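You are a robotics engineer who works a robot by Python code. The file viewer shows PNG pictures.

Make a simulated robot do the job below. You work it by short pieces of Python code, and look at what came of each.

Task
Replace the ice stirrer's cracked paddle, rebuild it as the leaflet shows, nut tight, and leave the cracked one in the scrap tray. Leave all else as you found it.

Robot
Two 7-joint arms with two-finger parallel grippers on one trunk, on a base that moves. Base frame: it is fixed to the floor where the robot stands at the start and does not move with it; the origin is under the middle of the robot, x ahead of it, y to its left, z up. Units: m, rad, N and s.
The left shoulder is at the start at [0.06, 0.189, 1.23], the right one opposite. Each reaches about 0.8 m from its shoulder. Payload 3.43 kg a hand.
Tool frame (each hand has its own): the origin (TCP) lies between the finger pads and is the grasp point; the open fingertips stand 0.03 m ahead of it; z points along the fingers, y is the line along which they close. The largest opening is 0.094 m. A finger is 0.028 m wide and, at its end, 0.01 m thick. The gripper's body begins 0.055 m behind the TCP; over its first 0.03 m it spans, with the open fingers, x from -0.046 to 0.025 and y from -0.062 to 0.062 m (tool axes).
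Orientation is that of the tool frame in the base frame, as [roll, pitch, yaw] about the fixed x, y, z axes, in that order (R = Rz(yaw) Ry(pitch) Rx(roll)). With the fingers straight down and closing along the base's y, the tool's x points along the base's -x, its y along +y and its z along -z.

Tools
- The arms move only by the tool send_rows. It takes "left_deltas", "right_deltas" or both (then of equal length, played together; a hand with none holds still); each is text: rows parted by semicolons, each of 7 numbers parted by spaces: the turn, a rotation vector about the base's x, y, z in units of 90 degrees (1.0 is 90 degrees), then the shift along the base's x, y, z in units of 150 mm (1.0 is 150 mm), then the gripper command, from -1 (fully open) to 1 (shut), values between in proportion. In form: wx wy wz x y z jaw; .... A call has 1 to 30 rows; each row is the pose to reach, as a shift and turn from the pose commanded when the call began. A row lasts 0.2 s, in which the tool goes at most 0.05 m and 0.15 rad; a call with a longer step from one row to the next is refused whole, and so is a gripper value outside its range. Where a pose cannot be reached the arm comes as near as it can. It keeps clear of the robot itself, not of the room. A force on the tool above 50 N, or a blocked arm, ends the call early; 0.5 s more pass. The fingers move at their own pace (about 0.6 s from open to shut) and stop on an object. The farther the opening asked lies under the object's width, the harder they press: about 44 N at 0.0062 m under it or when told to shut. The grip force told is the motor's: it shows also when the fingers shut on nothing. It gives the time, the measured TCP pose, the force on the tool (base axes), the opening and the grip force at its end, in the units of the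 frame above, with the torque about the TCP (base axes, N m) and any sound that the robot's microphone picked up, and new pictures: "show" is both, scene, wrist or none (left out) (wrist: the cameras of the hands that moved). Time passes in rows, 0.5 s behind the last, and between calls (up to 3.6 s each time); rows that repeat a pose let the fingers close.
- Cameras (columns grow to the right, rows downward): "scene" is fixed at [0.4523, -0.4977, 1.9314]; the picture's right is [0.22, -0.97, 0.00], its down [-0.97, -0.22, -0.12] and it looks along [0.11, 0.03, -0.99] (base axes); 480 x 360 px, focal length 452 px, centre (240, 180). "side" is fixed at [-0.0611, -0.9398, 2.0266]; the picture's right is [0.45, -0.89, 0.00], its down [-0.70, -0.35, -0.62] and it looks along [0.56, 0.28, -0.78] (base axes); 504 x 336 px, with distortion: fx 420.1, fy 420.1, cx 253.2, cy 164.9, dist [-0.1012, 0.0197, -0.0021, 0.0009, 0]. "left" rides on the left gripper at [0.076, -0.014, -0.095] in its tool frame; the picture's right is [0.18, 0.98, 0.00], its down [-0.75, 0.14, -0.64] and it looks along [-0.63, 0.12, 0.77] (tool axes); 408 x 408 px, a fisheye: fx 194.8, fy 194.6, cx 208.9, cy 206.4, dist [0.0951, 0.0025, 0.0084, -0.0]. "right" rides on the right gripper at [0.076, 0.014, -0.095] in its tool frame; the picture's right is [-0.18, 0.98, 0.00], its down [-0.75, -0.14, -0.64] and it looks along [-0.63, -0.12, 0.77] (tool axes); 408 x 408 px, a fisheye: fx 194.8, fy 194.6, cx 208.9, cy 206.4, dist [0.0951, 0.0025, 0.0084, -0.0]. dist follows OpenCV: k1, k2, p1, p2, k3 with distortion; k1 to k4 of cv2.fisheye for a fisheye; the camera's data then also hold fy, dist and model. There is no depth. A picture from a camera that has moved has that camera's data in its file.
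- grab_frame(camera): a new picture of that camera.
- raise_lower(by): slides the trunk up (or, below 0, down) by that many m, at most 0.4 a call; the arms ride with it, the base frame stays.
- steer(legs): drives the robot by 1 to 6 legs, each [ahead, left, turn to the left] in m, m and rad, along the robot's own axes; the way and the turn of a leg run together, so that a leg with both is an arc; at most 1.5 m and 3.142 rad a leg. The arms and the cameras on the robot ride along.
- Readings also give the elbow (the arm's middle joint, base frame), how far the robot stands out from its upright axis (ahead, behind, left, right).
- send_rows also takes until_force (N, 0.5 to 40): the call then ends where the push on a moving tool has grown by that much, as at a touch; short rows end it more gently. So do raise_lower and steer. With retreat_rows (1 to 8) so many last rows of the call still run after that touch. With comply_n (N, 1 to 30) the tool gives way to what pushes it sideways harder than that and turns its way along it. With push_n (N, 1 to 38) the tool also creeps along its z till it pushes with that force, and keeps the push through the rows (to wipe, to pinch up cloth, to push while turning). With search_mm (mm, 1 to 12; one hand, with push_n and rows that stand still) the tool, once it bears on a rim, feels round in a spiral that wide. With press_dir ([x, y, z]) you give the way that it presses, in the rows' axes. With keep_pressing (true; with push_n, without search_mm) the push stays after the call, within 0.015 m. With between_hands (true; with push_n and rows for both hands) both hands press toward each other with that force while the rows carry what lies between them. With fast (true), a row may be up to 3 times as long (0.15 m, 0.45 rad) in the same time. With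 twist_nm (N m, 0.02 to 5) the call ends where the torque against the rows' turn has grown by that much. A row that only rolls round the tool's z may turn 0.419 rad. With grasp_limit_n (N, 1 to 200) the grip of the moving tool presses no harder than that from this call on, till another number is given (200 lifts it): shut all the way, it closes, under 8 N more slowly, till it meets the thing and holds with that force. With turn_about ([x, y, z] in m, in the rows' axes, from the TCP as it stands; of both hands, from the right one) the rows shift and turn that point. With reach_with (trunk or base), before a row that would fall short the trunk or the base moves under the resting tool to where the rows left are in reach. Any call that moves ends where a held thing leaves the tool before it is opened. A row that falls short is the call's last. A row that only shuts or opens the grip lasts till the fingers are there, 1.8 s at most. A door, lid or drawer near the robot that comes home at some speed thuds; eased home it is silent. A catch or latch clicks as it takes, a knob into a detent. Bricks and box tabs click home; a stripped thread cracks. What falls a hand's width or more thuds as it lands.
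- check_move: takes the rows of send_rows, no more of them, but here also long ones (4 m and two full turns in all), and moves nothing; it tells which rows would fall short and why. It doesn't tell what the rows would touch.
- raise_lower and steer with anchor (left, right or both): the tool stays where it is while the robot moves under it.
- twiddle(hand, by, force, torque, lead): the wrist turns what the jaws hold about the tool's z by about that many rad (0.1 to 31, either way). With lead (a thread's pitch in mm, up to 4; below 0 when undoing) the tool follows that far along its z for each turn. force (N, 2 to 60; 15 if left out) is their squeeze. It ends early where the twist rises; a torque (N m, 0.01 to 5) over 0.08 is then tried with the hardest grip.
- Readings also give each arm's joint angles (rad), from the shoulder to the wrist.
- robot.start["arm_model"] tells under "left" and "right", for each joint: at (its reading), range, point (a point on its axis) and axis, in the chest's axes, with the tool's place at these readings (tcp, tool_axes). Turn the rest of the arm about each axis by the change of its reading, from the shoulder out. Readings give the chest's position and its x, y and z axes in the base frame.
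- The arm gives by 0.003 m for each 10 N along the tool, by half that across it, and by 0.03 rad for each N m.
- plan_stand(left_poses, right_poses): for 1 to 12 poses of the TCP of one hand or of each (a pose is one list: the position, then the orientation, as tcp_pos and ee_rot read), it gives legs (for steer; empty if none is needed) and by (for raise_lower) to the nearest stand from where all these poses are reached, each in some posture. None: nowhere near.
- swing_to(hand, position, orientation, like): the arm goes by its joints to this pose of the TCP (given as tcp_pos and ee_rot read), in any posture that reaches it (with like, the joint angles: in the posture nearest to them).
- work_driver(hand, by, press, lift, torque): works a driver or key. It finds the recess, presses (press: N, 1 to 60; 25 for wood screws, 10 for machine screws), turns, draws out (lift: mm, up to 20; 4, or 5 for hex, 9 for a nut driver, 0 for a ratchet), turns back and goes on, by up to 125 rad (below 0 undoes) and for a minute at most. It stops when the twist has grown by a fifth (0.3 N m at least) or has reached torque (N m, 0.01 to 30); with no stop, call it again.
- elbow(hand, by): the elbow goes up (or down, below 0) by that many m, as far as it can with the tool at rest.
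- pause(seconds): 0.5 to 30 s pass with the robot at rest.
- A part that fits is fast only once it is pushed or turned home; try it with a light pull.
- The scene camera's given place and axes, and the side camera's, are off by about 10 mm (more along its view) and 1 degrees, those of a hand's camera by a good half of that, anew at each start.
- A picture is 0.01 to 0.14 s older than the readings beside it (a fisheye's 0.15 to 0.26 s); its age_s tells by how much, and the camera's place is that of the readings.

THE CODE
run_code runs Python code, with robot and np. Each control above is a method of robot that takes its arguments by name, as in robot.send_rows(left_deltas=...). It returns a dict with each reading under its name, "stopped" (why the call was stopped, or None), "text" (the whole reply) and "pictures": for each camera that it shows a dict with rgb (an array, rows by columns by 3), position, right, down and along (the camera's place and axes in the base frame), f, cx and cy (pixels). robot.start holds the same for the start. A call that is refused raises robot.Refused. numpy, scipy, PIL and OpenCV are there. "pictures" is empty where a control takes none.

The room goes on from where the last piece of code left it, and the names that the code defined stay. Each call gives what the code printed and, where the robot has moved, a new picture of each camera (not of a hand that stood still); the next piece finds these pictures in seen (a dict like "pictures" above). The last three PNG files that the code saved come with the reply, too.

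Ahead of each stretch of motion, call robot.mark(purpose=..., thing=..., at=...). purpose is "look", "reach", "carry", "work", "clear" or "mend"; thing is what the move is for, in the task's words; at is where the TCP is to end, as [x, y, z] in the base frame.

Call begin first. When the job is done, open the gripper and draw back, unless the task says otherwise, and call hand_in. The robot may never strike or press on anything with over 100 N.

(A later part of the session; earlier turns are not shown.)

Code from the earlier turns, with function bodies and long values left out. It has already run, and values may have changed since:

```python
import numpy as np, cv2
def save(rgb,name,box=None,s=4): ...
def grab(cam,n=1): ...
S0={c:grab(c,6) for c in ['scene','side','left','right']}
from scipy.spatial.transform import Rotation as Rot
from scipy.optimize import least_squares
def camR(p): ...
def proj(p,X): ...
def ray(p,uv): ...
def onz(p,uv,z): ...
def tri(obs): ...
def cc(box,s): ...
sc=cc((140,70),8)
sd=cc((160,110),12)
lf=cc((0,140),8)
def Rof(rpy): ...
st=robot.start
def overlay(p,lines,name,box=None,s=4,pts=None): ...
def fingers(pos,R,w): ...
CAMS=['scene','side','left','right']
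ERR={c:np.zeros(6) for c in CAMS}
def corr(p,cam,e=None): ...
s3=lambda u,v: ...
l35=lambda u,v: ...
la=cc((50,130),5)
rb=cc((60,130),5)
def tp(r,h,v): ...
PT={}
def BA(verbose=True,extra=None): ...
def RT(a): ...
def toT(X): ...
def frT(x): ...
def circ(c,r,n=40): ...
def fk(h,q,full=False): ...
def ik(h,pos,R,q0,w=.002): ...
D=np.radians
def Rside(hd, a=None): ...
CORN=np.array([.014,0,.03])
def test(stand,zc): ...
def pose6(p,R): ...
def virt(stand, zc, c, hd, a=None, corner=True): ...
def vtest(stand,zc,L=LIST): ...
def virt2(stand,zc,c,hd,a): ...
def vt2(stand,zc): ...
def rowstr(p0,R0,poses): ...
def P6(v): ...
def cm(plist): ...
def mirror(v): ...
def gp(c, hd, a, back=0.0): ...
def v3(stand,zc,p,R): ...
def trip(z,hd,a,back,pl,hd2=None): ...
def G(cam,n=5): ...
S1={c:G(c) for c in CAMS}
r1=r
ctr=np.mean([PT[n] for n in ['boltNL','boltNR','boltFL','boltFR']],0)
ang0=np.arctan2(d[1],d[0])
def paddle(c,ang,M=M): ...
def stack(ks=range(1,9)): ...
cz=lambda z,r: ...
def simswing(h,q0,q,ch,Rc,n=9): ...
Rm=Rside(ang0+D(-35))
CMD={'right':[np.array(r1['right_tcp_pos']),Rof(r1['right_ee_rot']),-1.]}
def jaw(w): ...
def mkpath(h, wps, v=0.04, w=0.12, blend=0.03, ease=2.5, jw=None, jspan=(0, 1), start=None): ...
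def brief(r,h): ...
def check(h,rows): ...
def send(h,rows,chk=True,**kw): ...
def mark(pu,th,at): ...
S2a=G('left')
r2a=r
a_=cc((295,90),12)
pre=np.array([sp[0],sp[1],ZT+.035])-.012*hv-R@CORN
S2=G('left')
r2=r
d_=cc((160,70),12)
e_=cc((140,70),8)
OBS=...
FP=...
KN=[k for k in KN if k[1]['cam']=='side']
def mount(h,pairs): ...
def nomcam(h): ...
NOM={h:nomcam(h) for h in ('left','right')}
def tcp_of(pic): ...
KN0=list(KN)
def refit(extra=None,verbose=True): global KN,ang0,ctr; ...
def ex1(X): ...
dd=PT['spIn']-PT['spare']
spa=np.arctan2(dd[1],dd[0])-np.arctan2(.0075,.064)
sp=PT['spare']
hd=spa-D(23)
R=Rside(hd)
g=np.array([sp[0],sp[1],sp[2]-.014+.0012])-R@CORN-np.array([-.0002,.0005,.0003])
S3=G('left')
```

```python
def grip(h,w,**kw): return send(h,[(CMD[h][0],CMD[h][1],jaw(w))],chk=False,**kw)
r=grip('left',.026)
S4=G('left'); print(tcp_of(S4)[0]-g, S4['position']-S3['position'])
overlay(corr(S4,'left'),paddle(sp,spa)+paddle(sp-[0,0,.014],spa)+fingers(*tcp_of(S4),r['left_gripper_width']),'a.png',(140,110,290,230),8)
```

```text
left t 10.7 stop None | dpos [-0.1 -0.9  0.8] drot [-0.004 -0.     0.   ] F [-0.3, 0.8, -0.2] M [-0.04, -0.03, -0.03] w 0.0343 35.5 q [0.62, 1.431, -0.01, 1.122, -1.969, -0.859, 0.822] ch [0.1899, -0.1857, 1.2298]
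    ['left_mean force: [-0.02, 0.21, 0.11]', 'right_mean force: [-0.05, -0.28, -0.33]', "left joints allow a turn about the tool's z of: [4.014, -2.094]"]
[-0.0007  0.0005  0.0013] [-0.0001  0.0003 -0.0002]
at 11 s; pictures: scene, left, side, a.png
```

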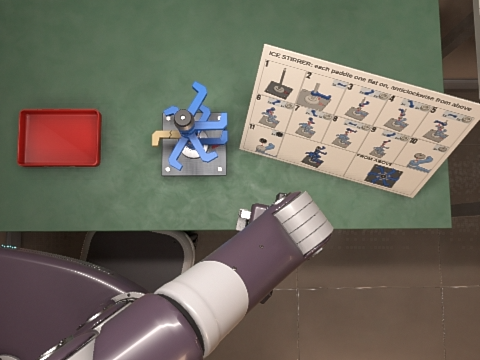

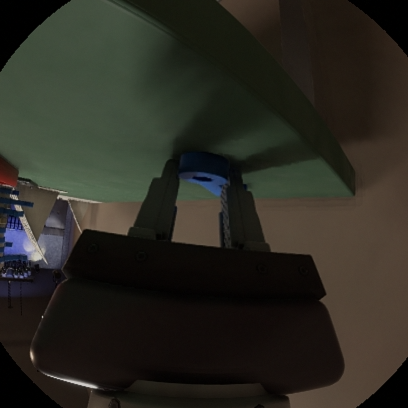

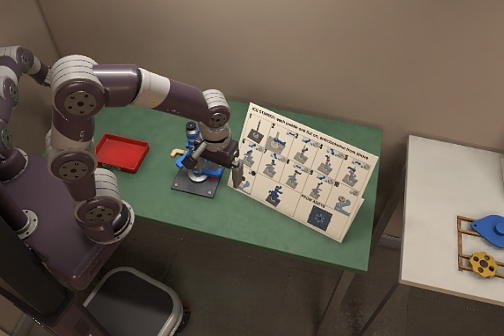

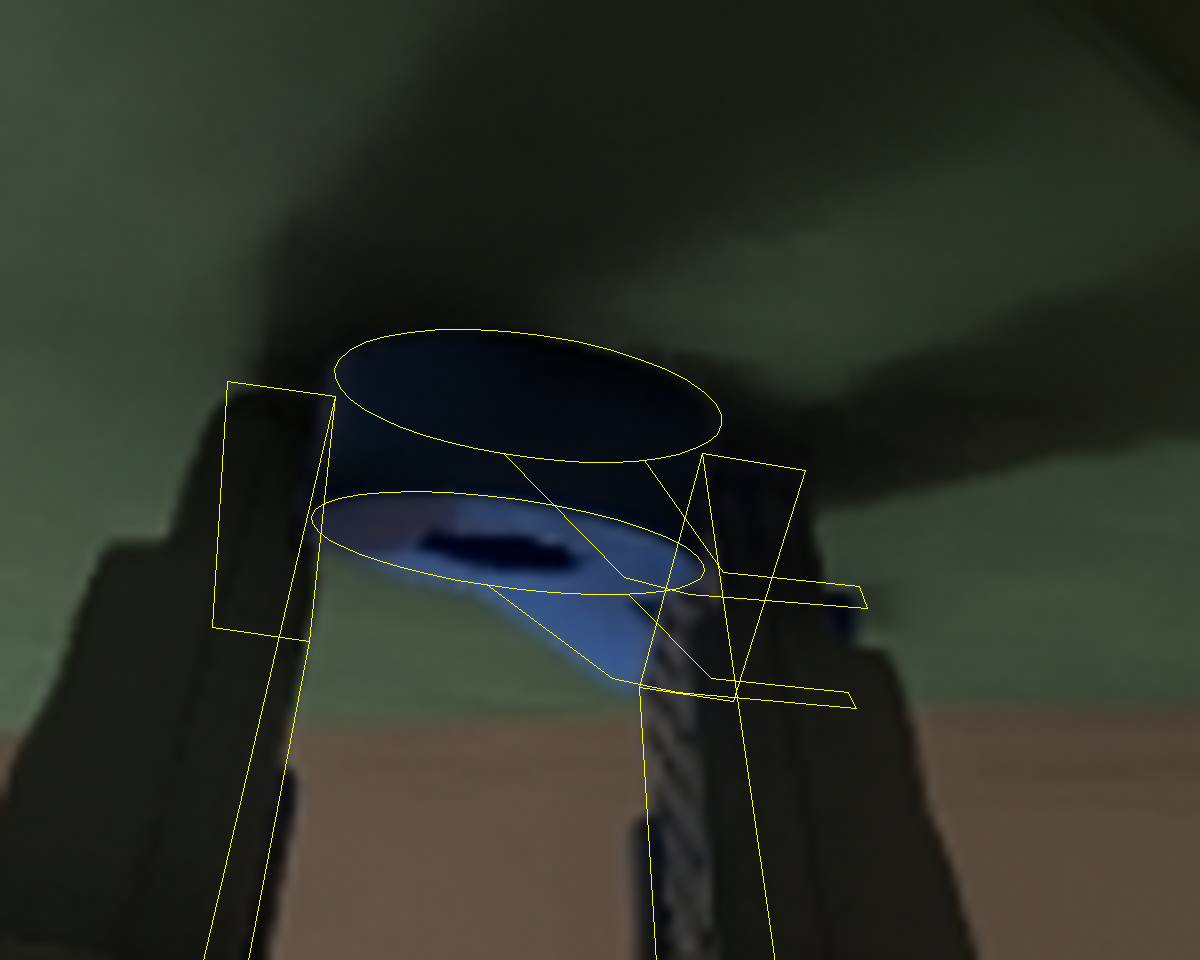

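```python
pg,Rg=tcp_of(S4)
SPARE_IN=dict(hub=Rg.T@(sp-pg),dir=Rg.T@np.array([np.cos(spa),np.sin(spa),0]),up=Rg.T@np.array([0,0,1.])); print(SPARE_IN)
base=np.array([.190,-.187,0])
park=base+[.36,.39,1.03]; Rp=Rside(D(33))
rows=mkpath('left',[(g+[0,0,.06],R,.025),(park,Rp)],blend=.03,jw=jaw(.02),jspan=(0,.05)); print(len(rows))
mark('carry','new paddle',park)
r=send('left',rows)
S5=G('left'); save(S5['rgb'],'a.png',(140,110,290,230),8)
```

```text
{'hub': array([0.0054, 0.0004, 0.0219]), 'dir': array([-0.65  ,  0.3905,  0.652 ]), 'up': array([-0.7088, -0.002 , -0.7054])}
16
left t 14.3 stop None | dpos [-0.8  0.7  0.3] drot [-0.004  0.001  0.   ] F [-0.4, -0.4, 0.0] M [0.02, 0.02, 0.01] w 0.0343 35.4 q [0.586, 0.321, 0.599, 2.281, -0.016, -0.841, 0.002] ch [0.1903, -0.1856, 1.2299]
    ["left joints allow a turn about the tool's z of: [2.967, -2.967]"]
at 14 s; pictures: scene, left, side, a.png
```

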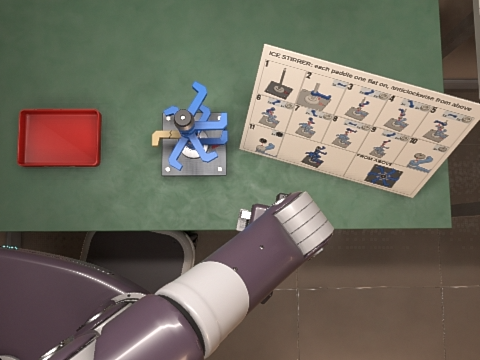

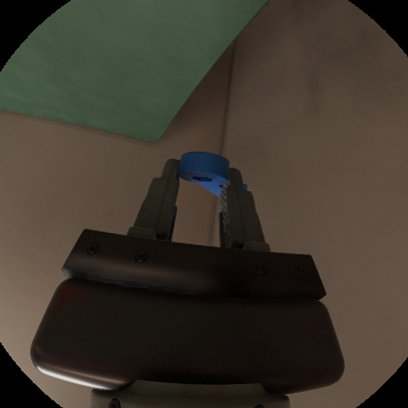

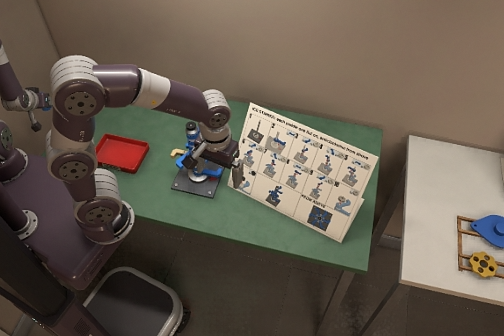

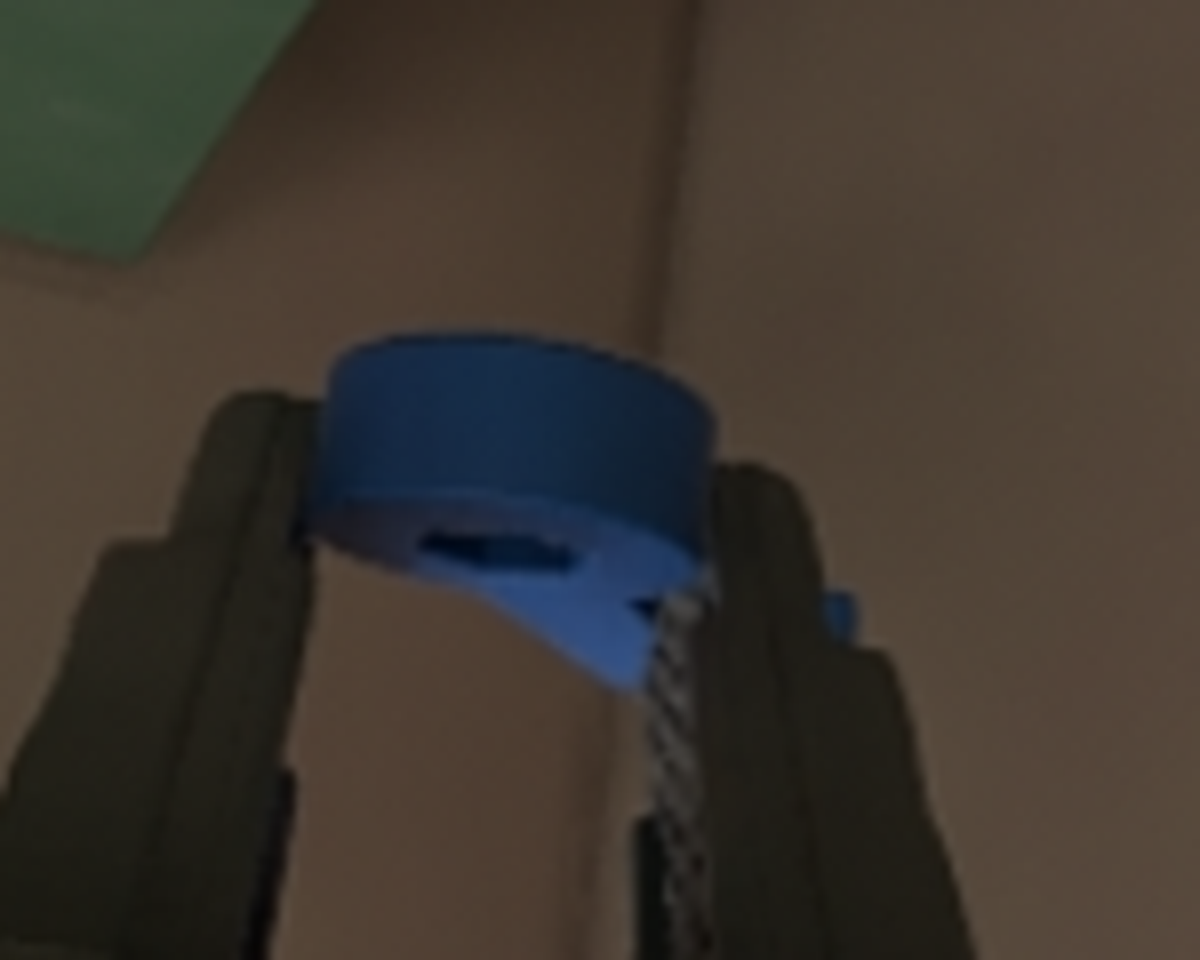

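```python
ZT=.856
def v4(stand,zc,p,R):
    Rb=RT(D(stand[2])); Rn=RT(.004); return Rn@(Rb.T@(p-[stand[0],stand[1],zc]))+[.190,-.186,1.23], Rn@Rb.T@R
def vcheck(h,stand,zc,t):
    try: return robot.check_move(**{h+'_deltas':rowstr(CMD[h][0],CMD[h][1],[(*v4(stand,zc,*x),CMD[h][2]) for x in t])})['text'][:230].replace('\n',' | ')
    except robot.Refused as e: return str(e)
TR={'nut':trip(1.098,20,0,0,(-.13,-.32)),'W':trip(1.08,20,0,0,(-.13,-.26)),'p8':trip(1.064,-20,0,0,(-.14,.16)),'p7':trip(1.038,80,0,0,(-.125,-.12)),
    'p6':trip(1.012,30,15,.045,(-.105,-.01)),'p5':trip(.987,-30,15,.045,(-.105,.06)),'p4':trip(.962,68,45,0,(-.01,.25),75)}
TL=[gp([-.10,.22,1.06],40,45),gp([-.06,.04,1.14],60,45),gp([0,0,1.13],67,45),gp([0,0,.962],67,45),gp([-.03,-.07,.99],67,45),gp([-.13,-.03,1.0],55,45),gp([-.13,.15,.98],45,45),gp([-.01,.25,.875],40,45),gp([-.01,.25,.95],40,45),gp([-.05,.1,1.13],40,45),gp([0,0,1.13],40,45),gp([0,0,.975],40,45)]
for stand,zc in [((-.46,-.04,10),1.23),((-.46,-.04,10),1.28),((-.47,-.05,10),1.28)]:
    print(stand,zc)
    for k,t in TR.items(): print('  ',k,vcheck('right',stand,zc,t))
    print('   left',vcheck('left',stand,zc,TL))
```

```text
(-0.46, -0.04, 10) 1.23
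   nut right hand would fall short: row 1 (row 1: joint 6 at its end (1 is at the shoulder); short by 0.011 m and 0.0 rad; another posture of the arm reaches the last pose; with reach_with the robot looks for a place from which the rows 
   W right hand would fall short: row 1 (row 1: joint 6 at its end (1 is at the shoulder); short by 0.011 m and 0.0 rad; another posture of the arm reaches the last pose; with reach_with the robot looks for a place from which the rows 
   p8 right hand would fall short: row 1 (row 1: joint 6 at its end (1 is at the shoulder); short by 0.013 m and 0.017 rad; another posture of the arm reaches the last pose; with reach_with the robot looks for a place from which the row
   p7 right hand would fall short: row 1 (row 1: joint 6 at its end (1 is at the shoulder); short by 0.01 m and 0.035 rad; another posture of the arm reaches the last pose; with reach_with the robot looks for a place from which the rows
   p6 right hand would fall short: row 6 (row 6: joint 4 at its end (1 is at the shoulder); short by 0.083 m and 0.0 rad; another posture of the arm reaches the last pose; with reach_with the robot looks for a place from which the rows 
   p5 every row is in reach
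   p4 every row is in reach
   left every row is in reach
(-0.46, -0.04, 10) 1.28
   nut every row is in reach
   W every row is in reach
   p8 every row is in reach
   p7 every row is in reach
   p6 right hand would fall short: row 6 (row 6: joint 4 at its end (1 is at the shoulder); short by 0.031 m and 0.0 rad; another posture of the arm reaches the last pose; with reach_with the robot looks for a place from which the rows 
   p5 every row is in reach
   p4 every row is in reach
   left every row is in reach
(-0.47, -0.05, 10) 1.28
   nut every row is in reach
   W every row is in reach
   p8 every row is in reach
   p7 every row is in reach
   p6 right hand would fall short: row 6 (row 6: joint 4 at its end (1 is at the shoulder); short by 0.029 m and 0.0 rad; another posture of the arm reaches the last pose; with reach_with the robot looks for a place from which the rows 
   p5 every row is in reach
   p4 every row is in reach
   left every row is in reach
at 14 s; pictures: scene, side
```

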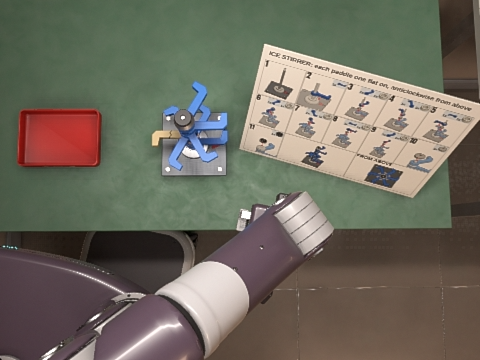

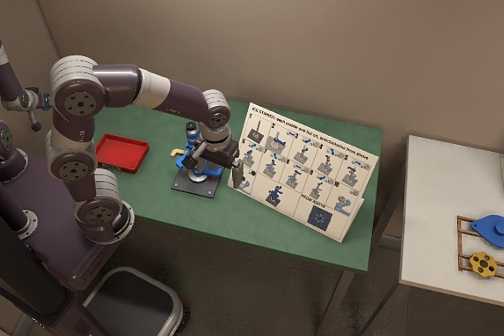

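```python
goal=frT([-.465,-.05,0]); th=ang0+D(10)-.004
dl=RT(.004).T@(goal-[.190,-.187,0])
V=np.array([[np.sin(th),-(1-np.cos(th))],[1-np.cos(th),np.sin(th)]])/th
leg=np.linalg.solve(V,dl[:2]); print(goal,leg,th)
endR=goal+RT(th)@[.28,-.387,1.26]
mark('reach','nut',endR)
r=robot.raise_lower(by=0.06); print(r['stopped'],r['chest position'])
r=robot.steer(legs=[[float(leg[0]),float(leg[1]),float(th)]]); print(r['text'])
r6=r; S6={c:G(c) for c in CAMS}
for h in ('left','right'):
    p,Rr=tcp_of(S6[h]); CMD[h][0]=p; CMD[h][1]=Rr; print(h,p,toT(p),np.array(r[h+'_tcp_pos'])-p)
```

```text
[ 0.1907 -0.5253  0.    ] [-0.0658 -0.334 ] 0.38545214443056264
None [0.1892, -0.1861, 1.2905]
clock: 18.0
left_tcp_pos: [0.375, -0.0329, 1.0909]
left_ee_rot: [-3.139, 0.783, -2.174]
left_force: [-0.5, 0.2, -1.6]
left_moment: [-0.04, 0.0, -0.02]
left_gripper_width: 0.0343
left_finger_force: 35.1
left_joint angles: [0.585, 0.353, 0.557, 2.307, -0.012, -0.86, -0.002]
left_elbow: [0.2846, -0.1657, 1.5072]
right_tcp_pos: [0.5941, -0.7787, 1.2623]
right_ee_rot: [3.141, 0.0, -2.747]
right_force: [0.0, 0.7, -0.6]
right_moment: [-0.04, -0.01, 0.03]
right_gripper_width: 0.094
right_finger_force: 0.0
right_joint angles: [0.742, -0.04, 0.218, 2.028, 0.0, 0.937, -0.742]
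right_elbow: [0.367, -0.7011, 1.598]
trunk travel left (down, up): [-0.862, 0.128]
robot x, y, heading: [0.1905, -0.53, 0.39]
stands out: [0.403, 0.257, 0.428, 0.447]
chest position: [0.1893, -0.5276, 1.2895]
chest axes: [[0.9231, 0.3845, -0.001], [-0.3845, 0.9231, -0.0021], [0.0001, 0.0024, 1.0]]
left [ 0.3754 -0.0311  1.0903] [-0.1791  0.3934  1.0903] [-0.0004 -0.0018  0.0006]
right [ 0.5946 -0.7794  1.2625] [-0.1245 -0.3844  1.2625] [-0.0005  0.0007 -0.0002]
at 18 s; pictures: scene, right, left, side
```

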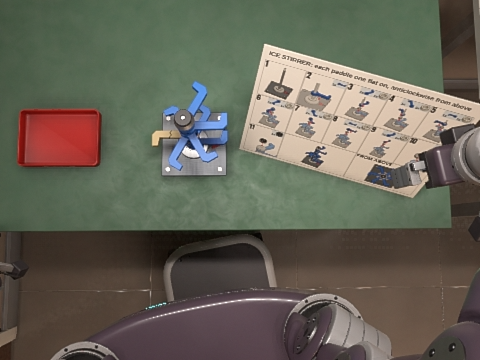

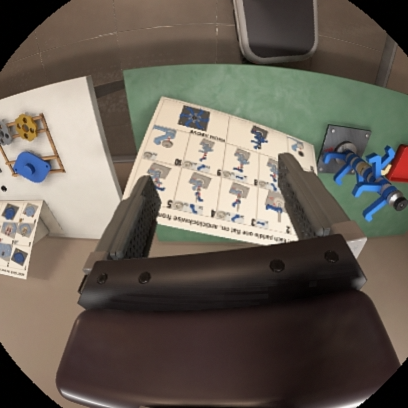

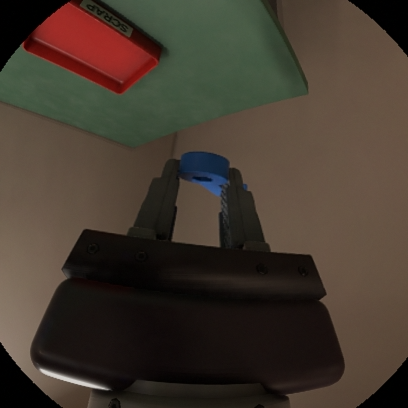

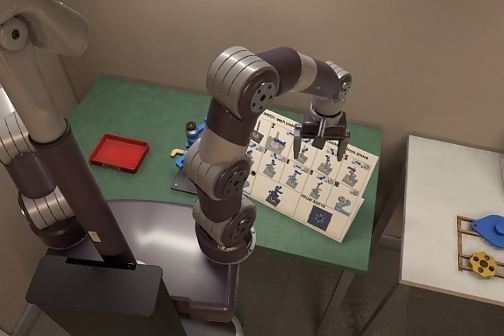

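```python
save(S6['right']['rgb'][::-1,::-1].copy(),'a.png',(85,150,295,320),7)
Cq=corr(S6['right'],'right')
overlay(Cq,[],'b.png',(305,110,408,230),10,pts=[PT[n] for n in ['boltNL','boltNR','boltFL','boltFR','cornNL','cornNR','top','p6tip','p6in','p5tip','p5in','leafBL']])
overlay(corr(S6['left'],'left'),[],'c.png',(0,0,330,170),4,pts=[PT[n] for n in ['tabNL','tabFL']])
```

```text
at 18 s; pictures: a.png, b.png, c.png
```

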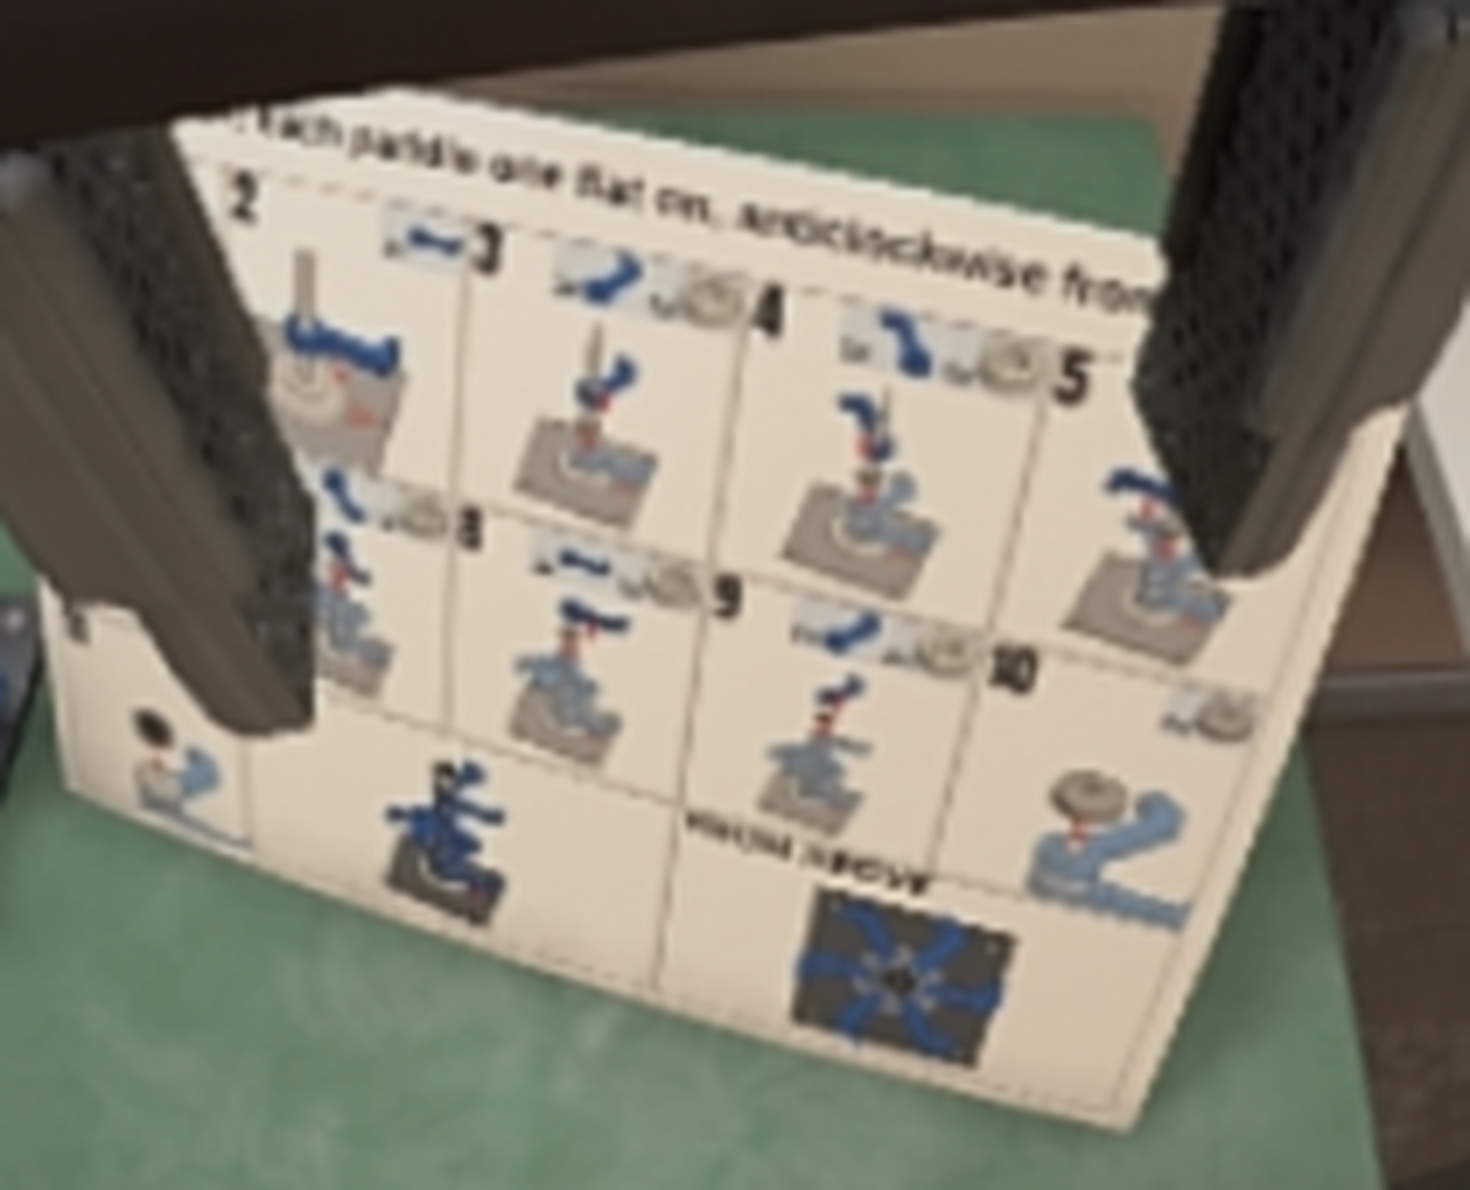

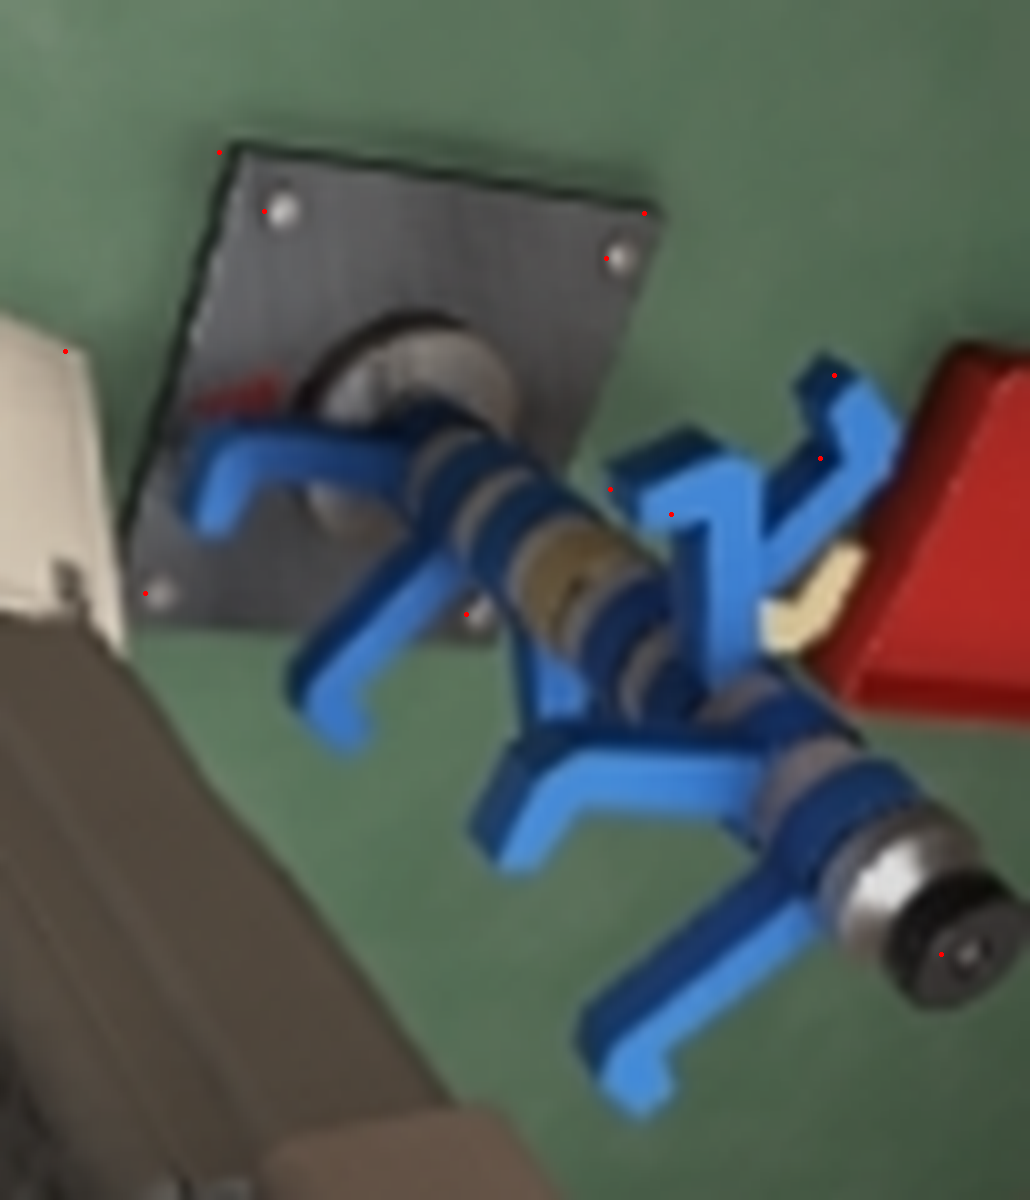

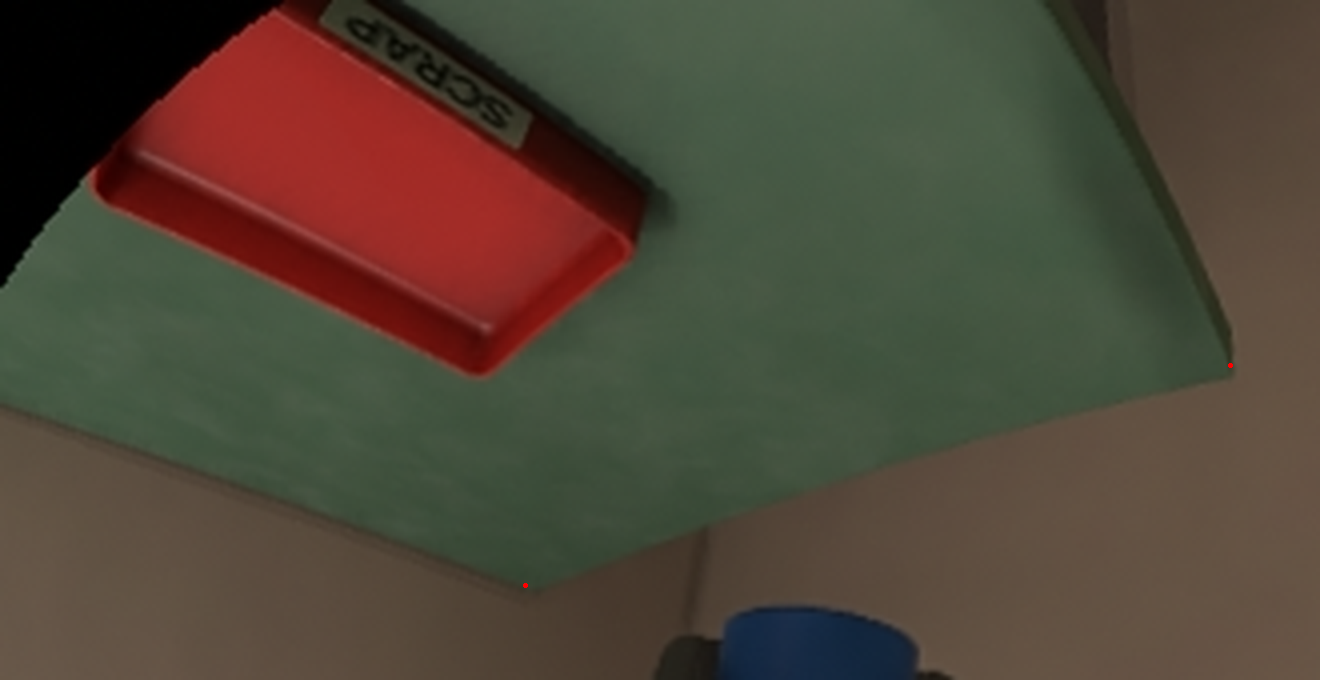

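```python
f_=cc((305,110),10)
Xn=onz(Cq,f_(968,953),1.113); print(Xn,PT['top'])
ax=(Xn[:2]+PT['top'][:2])/2
Rn=Rside(ang0+D(25),0); pn=np.array([ax[0],ax[1],1.113+.025+.03])
mark('reach','nut',pn)
rows=mkpath('right',[(pn+[-.005,-.06,.03],Rn),(pn,Rn)],blend=.03,jw=jaw(.06)); print(len(rows))
r=send('right',rows)
S7=G('right',8); r7=r; print(tcp_of(S7)[0]-pn)
overlay(corr(S7,'right'),fingers(*tcp_of(S7),.06),'a.png',(110,50,310,230),7,pts=[PT[n] for n in ['boltNL','boltNR','boltFL','boltFR','cornNL','cornNR','top','p6tip','p6in','p5tip','p5in','p4tip','p4in','leafBL']])
```

```text
[ 0.6302 -0.3702  1.113 ] [ 0.6326 -0.3769  1.1123]
14
right t 22.2 stop None | dpos [ 0.1 -2.5  0.5] drot [-0.001  0.003  0.001] F [0.6, 0.5, 0.3] M [-0.03, 0.02, -0.02] w 0.0597 0.0 q [-0.377, 0.499, 0.241, 1.545, 0.003, 0.857, 0.117] ch [0.1921, -0.528, 1.2891]
    ["right joints allow a turn about the tool's z of: [2.793, -3.142]"]
[ 0.001  -0.0009 -0.0001]
at 22 s; pictures: scene, right, side, a.png
```

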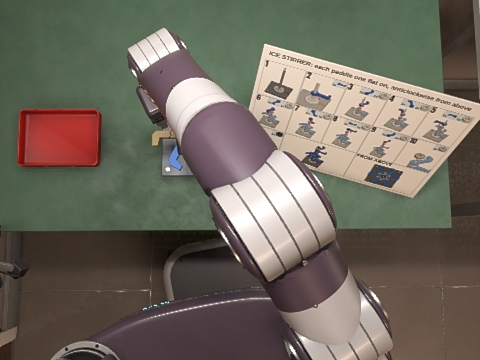

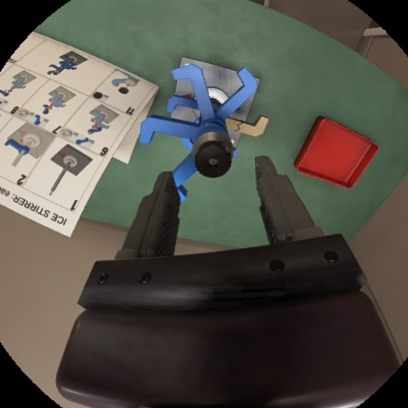

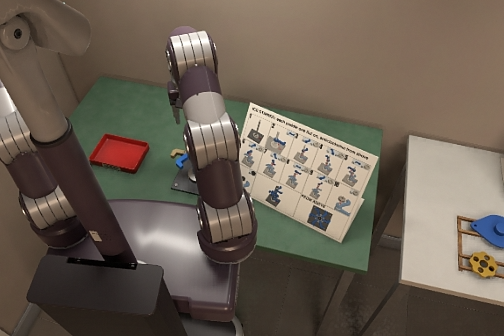

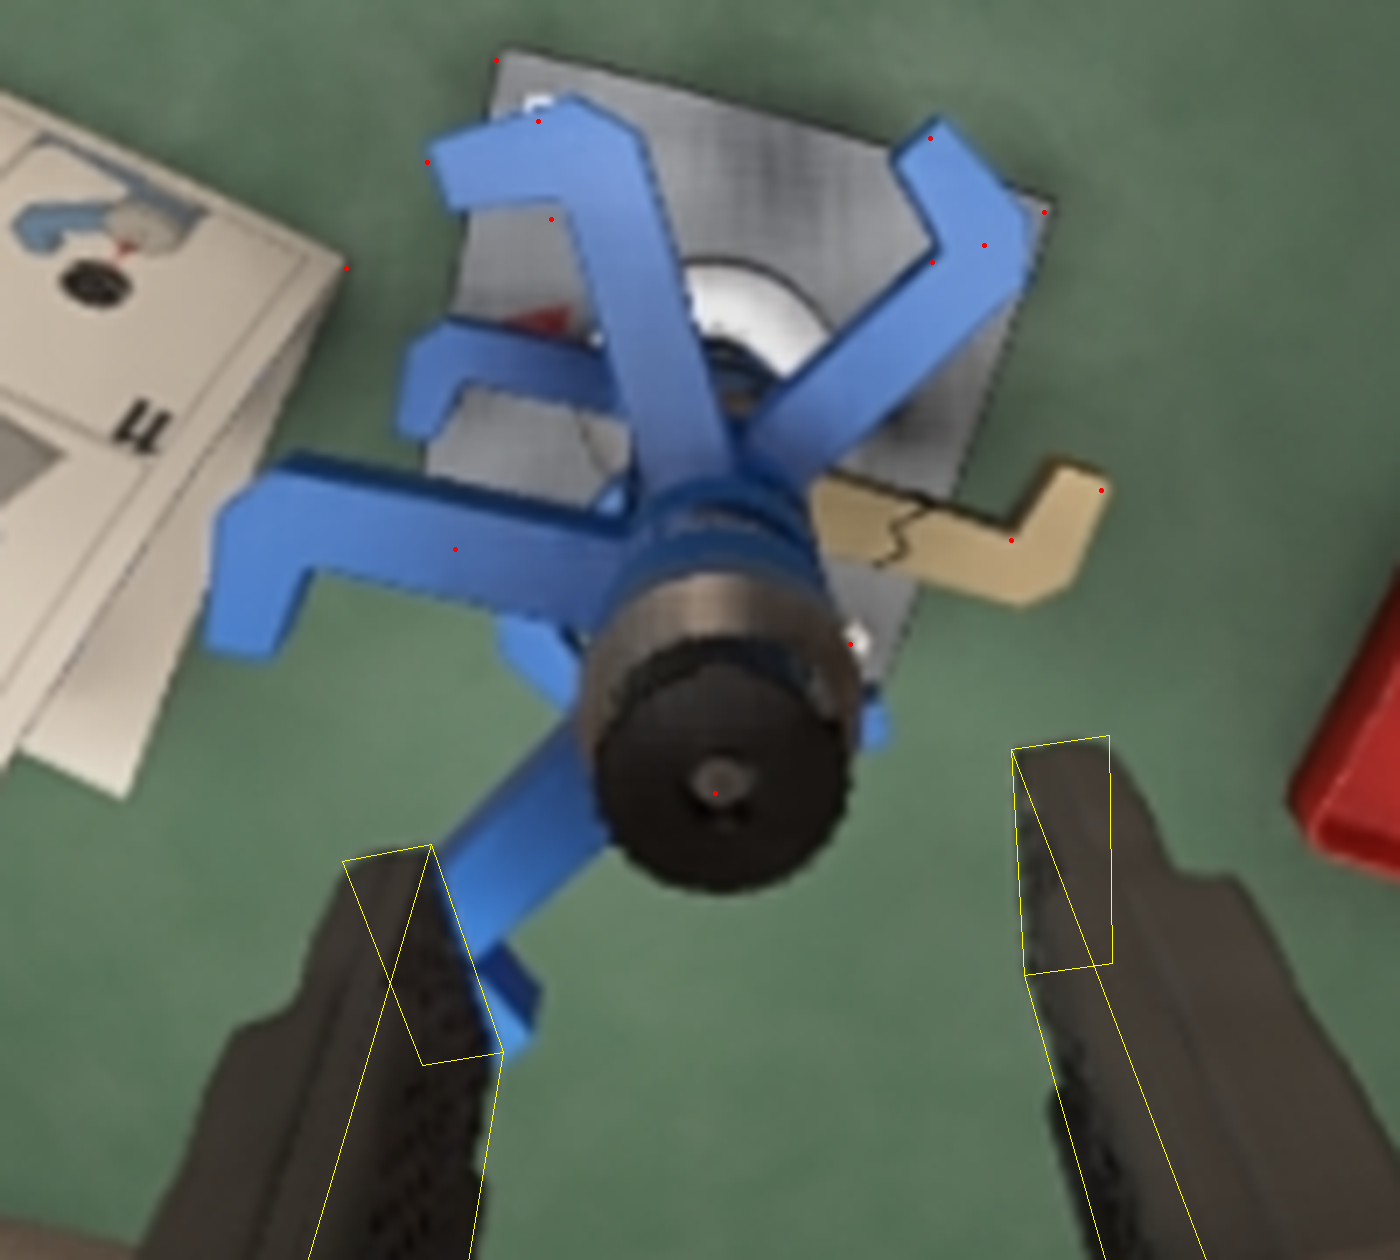

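```python
g_=cc((110,50),7); a1=cc((15,60),7); c1=cc((160,110),7)
for c in ('left','right'): S0[c]['stand']=0; S1[c]['stand']=1; S6[c]['stand']=2
for p in (S2a,S2,S3): p['stand']=1
S7['stand']=2
MO=[]  # (key, pic, uv, sigma)
def addp(pic,f,k,s=.5,**kw):
    for n,uv in kw.items(): MO.append(((k,n),pic,f(*uv),s))
addp(S7,g_,6,.4,A=(564,203),B=(450,210),C=(429,149),D=(577,102),E=(640,137))
addp(S7,g_,5,.4,A=(944,252),B=(898,165),C=(943,120),D=(1026,217),E=(1027,277))
addp(S7,g_,4,.4,A=(1017,533),B=(1062,465),C=(1113,484),D=(1072,582),E=(1023,606))
addp(S7,g_,7,.4,A=(311,566),B=(272,659),C=(204,654),D=(216,517),E=(277,473))
addp(S7,g_,8,.6,A=(478,961)); addp(S7,g_,1,.6,A=(462,382),B=(430,440),C=(397,434))
addp(S6['right'],f_,7,.7,A=(583,810),B=(537,870),C=(500,865)); addp(S6['right'],f_,6,.7,A=(708,515),B=(657,533),C=(637,497),D=(730,460),E=(762,478))
addp(S6['right'],f_,8,.7,A=(660,1050),B=(676,1090),C=(640,1120),D=(597,1080)); addp(S6['right'],f_,1,.7,C=(197,535))
addp(S1['left'],a1,5,A=(579,260),B=(500,207),C=(516,148),D=(638,185),E=(668,248)); addp(S1['left'],a1,6,A=(210,410),B=(152,452),C=(112,407),D=(170,322),E=(218,322))
addp(S1['left'],a1,4,A=(890,472),B=(892,384),C=(960,378),D=(973,500),E=(942,545)); addp(S1['left'],a1,8,.7,A=(364,1095))
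addp(S1['right'],c1,5,.7,A=(1234,371),C=(1208,307)); addp(S0['left'],lf,5,.8,A=(226,484)); addp(S0['left'],lf,4,.8,A=(480,578))
addp(S0['scene'],sc,8,A=(468,180),B=(415,128),C=(443,88),D=(525,135),E=(538,182)); addp(S0['scene'],sc,7,A=(640,412),B=(650,342),C=(697,342),D=(697,445),E=(668,472))
addp(S0['scene'],sc,6,A=(535,676),B=(603,650),C=(624,689),D=(540,738)); addp(S0['scene'],sc,5,A=(290,717),B=(343,765),C=(322,803),D=(235,755)); addp(S0['scene'],sc,4,A=(155,540),B=(145,608),C=(95,606),D=(96,515),E=(128,486))
addp(S0['scene'],sc,1,C=(703,486))
for k,uv in [(8,(560,78)),(7,(718,337)),(6,(556,600)),(5,(247,690)),(4,(124,540)),(1,(748,707))]: addp(S0['side'],sd,k,.8,C=uv)
for o in OBS:
    if o[0][0]!='p': MO.append(o)
for k,uv in [('top',(720,780)),('boltNR',(540,103)),('boltFL',(855,640)),('cornNR',(501,48)),('cornNL',(1054,204)),('leafBL',(347,261)),('leaf11nut',(95,284)),('leafBack',(127,799))]: MO.append((k,S7,g_(*uv),.4))
for k,uv in [('boltNR',(282,209)),('boltNL',(620,258)),('boltFR',(158,594)),('boltFL',(480,613)),('cornNR',(240,153)),('cornNL',(661,216)),('top',(967,953)),('leafBL',(86,353))]: MO.append((k,S6['right'],f_(*uv),.5))
MO+=[('leafBR',S6['right'],(408-85-1130/7,408-150-1135/7),.6),('leaf11nut',S6['right'],(408-85-152/7,408-150-725/7),.6),('tabNR',S6['right'],(122.5,69),1.),('tabNL',S6['left'],(1235/4,376/4),.6),('tabFL',S6['left'],(535/4,592/4),.8),('spare',S3,cc((140,110),8)(504,549),.4)]
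FP+=[('right',[.014,-.02985,.03],g_(432,846),.7),('right',[.014,.02985,.03],g_(1012,748),.7)]
MP=dict(cx=.632,cy=-.375,ang=ang0,zb=.866,zc=.860,hb=.0605,hc=.075,z8=1.077,pitch=.026,ztop=1.113,Ax=.064,Ay=.0075,Bx=.066,By=.024,Cx=.079,Cy=.024,Dx=.079,Dy=0.,Ex=.071,Ey=-.0075,**{'y%d'%k:0. for k in range(1,9)})
STO={0:np.zeros(6),1:np.zeros(6)}; PN={}
def mpoint(key,m,X):
    c=np.array([m['cx'],m['cy'],0])
    if isinstance(key,tuple):
        k,n=key; return c+RT(m['ang']+D(-90+60*(k-1))+m['y%d'%k])@[m[n+'x'],m[n+'y'],m['z8']-(8-k)*m['pitch']]
    if key[:4] in('bolt','corn'):
        h=m['hb'] if key[0]=='b' else m['hc']; return c+RT(m['ang'])@[h if key[4]=='F' else -h,h if key[5]=='L' else -h,m['zb'] if key[0]=='b' else m['zc']]
    if key=='top': return c+[0,0,m['ztop']]
    return X[key]
def fixpic(p,E,sto,pn):
    q=corr(p,p['cam'],E)
    if p['cam'] in('left','right') and 'stand' in p:
        pos=q['position']; Rq=camR(q)
        if pn is not None:
            dR=Rot.from_rotvec(pn[3:]).as_matrix(); pos=pos+pn[:3]; Rq=Rq@dR.T
        if p['stand'] in sto:
            s=sto[p['stand']]; dR=Rot.from_rotvec(s[3:]).as_matrix(); o=np.array([.6,-.37,1.]); pos=o+dR@(pos-o)+s[:3]; Rq=Rq@dR.T
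        q['position']=pos; q['right'],q['down'],q['along']=Rq
    return q
def BA2(verbose=True):
    free=sorted({o[0] for o in MO if not isinstance(o[0],tuple) and o[0][:4] not in('bolt','corn') and o[0]!='top'})
    pics=list({id(o[1]):o[1] for o in MO}.values()); hp=[p for p in pics if 'stand' in p]; mk=list(MP)
    for n in free:
        if n not in PT: PT[n]=tri([(corr(o[1],o[1]['cam']),o[2]) for o in MO if o[0]==n])[0]
    x0=np.concatenate([ERR[c] for c in CAMS]+[STO[0],STO[1]]+[PN.get(id(p),np.zeros(6)) for p in hp]+[PT[n] for n in free]+[[MP[k] for k in mk]])
    byp={id(p):[o for o in MO if o[1] is p] for p in pics}
    def un(x):
        E={c:x[6*i:6*i+6] for i,c in enumerate(CAMS)}; sto={0:x[24:30],1:x[30:36]}; i0=36; pn={id(p):x[i0+6*i:i0+6*i+6] for i,p in enumerate(hp)}; i0+=6*len(hp)
        X={n:x[i0+3*i:i0+3*i+3] for i,n in enumerate(free)}; i0+=3*len(free); return E,sto,pn,X,dict(zip(mk,x[i0:]))
    def f(x,rep=False):
        E,sto,pn,X,m=un(x); r=[]; mc={}
        for p in pics:
            os_=byp[id(p)]
            for o in os_:
                if o[0] not in mc: mc[o[0]]=mpoint(o[0],m,X)
            d=proj(fixpic(p,E[p['cam']],sto,pn.get(id(p))),[mc[o[0]] for o in os_])-[o[2] for o in os_]; s=np.array([o[3] for o in os_])[:,None]; r+=list((d/s).ravel())
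            if rep:
                for o,dd in zip(os_,d):
                    if np.abs(dd).max()>2*o[3]: print(o[0],p['cam'],p.get('stand'),dd)
        for h in('left','right'):
            F=[x for x in FP if x[0]==h]; r+=list(((proj(corr(NOM[h],h,E[h]),[x[1] for x in F])-[x[2] for x in F])/np.array([x[3] for x in F])[:,None]).ravel())
        for c in CAMS:
            k=1 if c in('scene','side') else .55
            r+=list(E[c][:3]/(k*np.array([.007,.007,.012])))+list(E[c][3:]/(k*.015))
        for s in sto.values(): r+=list(s/[.004,.004,.001,.001,.001,.004])
        for s in pn.values(): r+=list(s/[.0005,.0005,.0005,.0015,.0015,.0015])
        r+=[m['y%d'%k]/.01 for k in range(1,9)]+[(m['Ay']+m['Ey'])/.0003]
        r+=[(X['tabFL'][2]-X['tabNL'][2])/.001,(X['tabNR'][2]-X['tabNL'][2])/.001,(X['spare'][2]-.014-X['tabNL'][2])/.001,(X['spIn'][2]-X['spare'][2])/.0003,(X['spHk'][2]-X['spare'][2])/.0003,(X['leafBL'][2]-X['leafBR'][2])/.001]
        return np.array(r)
    s=least_squares(f,x0,loss='soft_l1',x_scale=.01,max_nfev=25); f(s.x,verbose)
    E,sto,pn,X,m=un(s.x); sd_=un(np.sqrt(np.diag(np.linalg.inv(s.jac.T@s.jac))))
    ERR.update(E); STO.update(sto); PN.update(pn); PT.update(X); MP.update(m)
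    if verbose:
        print({k:'%.4f(%.1f)'%(m[k],sd_[4][k]*1000) for k in mk}); print(ERR); print(STO); print({n:X[n] for n in free}); print(s.cost)
import time; t0=time.time(); BA2(); print(time.time()-t0)
```

```text
(5, 'E') right 2 [-0.0894  1.0772]
(7, 'C') right 2 [ 1.0649 -0.6633]
(7, 'D') right 2 [ 0.8743 -0.5922]
boltNR right 2 [0.2191 1.3606]
(6, 'B') right 2 [-1.7555 -0.1082]
(4, 'C') left 1 [-1.4891  0.3797]
{'cx': '0.6294(0.8)', 'cy': '-0.3764(1.1)', 'ang': '0.2120(3.1)', 'zb': '0.8703(1.6)', 'zc': '0.8649(1.7)', 'hb': '0.0601(0.3)', 'hc': '0.0740(0.3)', 'z8': '1.0803(1.2)', 'pitch': '0.0253(0.2)', 'ztop': '1.1149(1.1)', 'Ax': '0.0633(0.3)', 'Ay': '0.0072(0.2)', 'Bx': '0.0675(0.3)', 'By': '0.0240(0.3)', 'Cx': '0.0783(0.4)', 'Cy': '0.0240(0.3)', 'Dx': '0.0783(0.4)', 'Dy': '0.0009(0.4)', 'Ex': '0.0705(0.4)', 'Ey': '-0.0071(0.2)', 'y1': '-0.0056(7.9)', 'y2': '-0.0000(10.0)', 'y3': '-0.0000(10.0)', 'y4': '0.0095(5.2)', 'y5': '0.0031(4.4)', 'y6': '0.0012(4.2)', 'y7': '0.0068(5.4)', 'y8': '-0.0017(6.1)'}
{'scene': array([ 0.0023,  0.0002,  0.0221,  0.0105, -0.023 , -0.0209]), 'side': array([0.0005, 0.0033, 0.0069, 0.0014, 0.0022, 0.0051]), 'left': array([ 0.0069,  0.0001, -0.0051,  0.0028,  0.0126, -0.0077]), 'right': array([-0.0036, -0.0005,  0.0021, -0.0054,  0.0081,  0.002 ])}
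{0: array([ 0.0001,  0.0009,  0.0015, -0.0002,  0.0002, -0.0007]), 1: array([-0.0018,  0.0006,  0.0013,  0.0001, -0.0001,  0.0024])}
{'leaf11nut': array([ 0.6613, -0.5314,  0.9073]), 'leafBL': array([ 0.64  , -0.4811,  0.8634]), 'leafBR': array([ 0.609 , -0.9021,  0.8634]), 'leafBack': array([ 0.8291, -0.4938,  0.8644]), 'leafTL': array([ 0.7911, -0.4919,  1.1245]), 'spHk': array([0.8349, 0.1878, 0.8742]), 'spIn': array([0.8248, 0.174 , 0.8743]), 'spare': array([0.7632, 0.1897, 0.8743]), 'tabFL': array([0.8915, 0.2916, 0.86  ]), 'tabNL': array([0.3087, 0.1663, 0.8601]), 'tabNR': array([ 0.5585, -1.0038,  0.8597])}
82.31159790427749
7.509758949279785
at 22 s; pictures: none, as the robot has not moved
```

```python
def FX(p): return fixpic(p,ERR[p['cam']],STO,PN.get(id(p)))
def upd():
    global ctr,ang0
    ctr=np.array([MP['cx'],MP['cy'],0]); ang0=MP['ang']
upd(); ZT=.860
def paddle(c,ang,M=None):
    m=MP; w=m['Ay']; x0=np.sqrt(.018**2-w*w)
    o=np.array([[x0,-w,0]]+[[m[n+'x'],m[n+'y'],0] for n in 'EDCBA']+[[x0,w,0]])@RT(ang).T+c
    return [o,circ(c,.018)]
def zt(k): return MP['z8']-(8-k)*MP['pitch']
def stack(ks,th=.014):
    L=[]
    for k in ks:
        a=ang0+D(-90+60*(k-1)); L+=paddle(ctr+[0,0,zt(k)],a); L+=[(x,'cyan') for x in paddle(ctr+[0,0,zt(k)-th],a)]
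    return L
L=[(cz(1.115,.0145),'red'),(cz(1.103,.0145),'red'),(cz(1.092,.019),'lime'),(cz(1.081,.019),'lime')]+stack([7,8])
overlay(FX(S1['left']),L,'a.png',(20,130,110,220),12)
overlay(FX(S6['right']),L,'b.png',(348,160,408,230),15)
overlay(FX(S7),L,'c.png',(170,110,250,190),12)
```

```text
at 22 s; pictures: a.png, b.png, c.png
```

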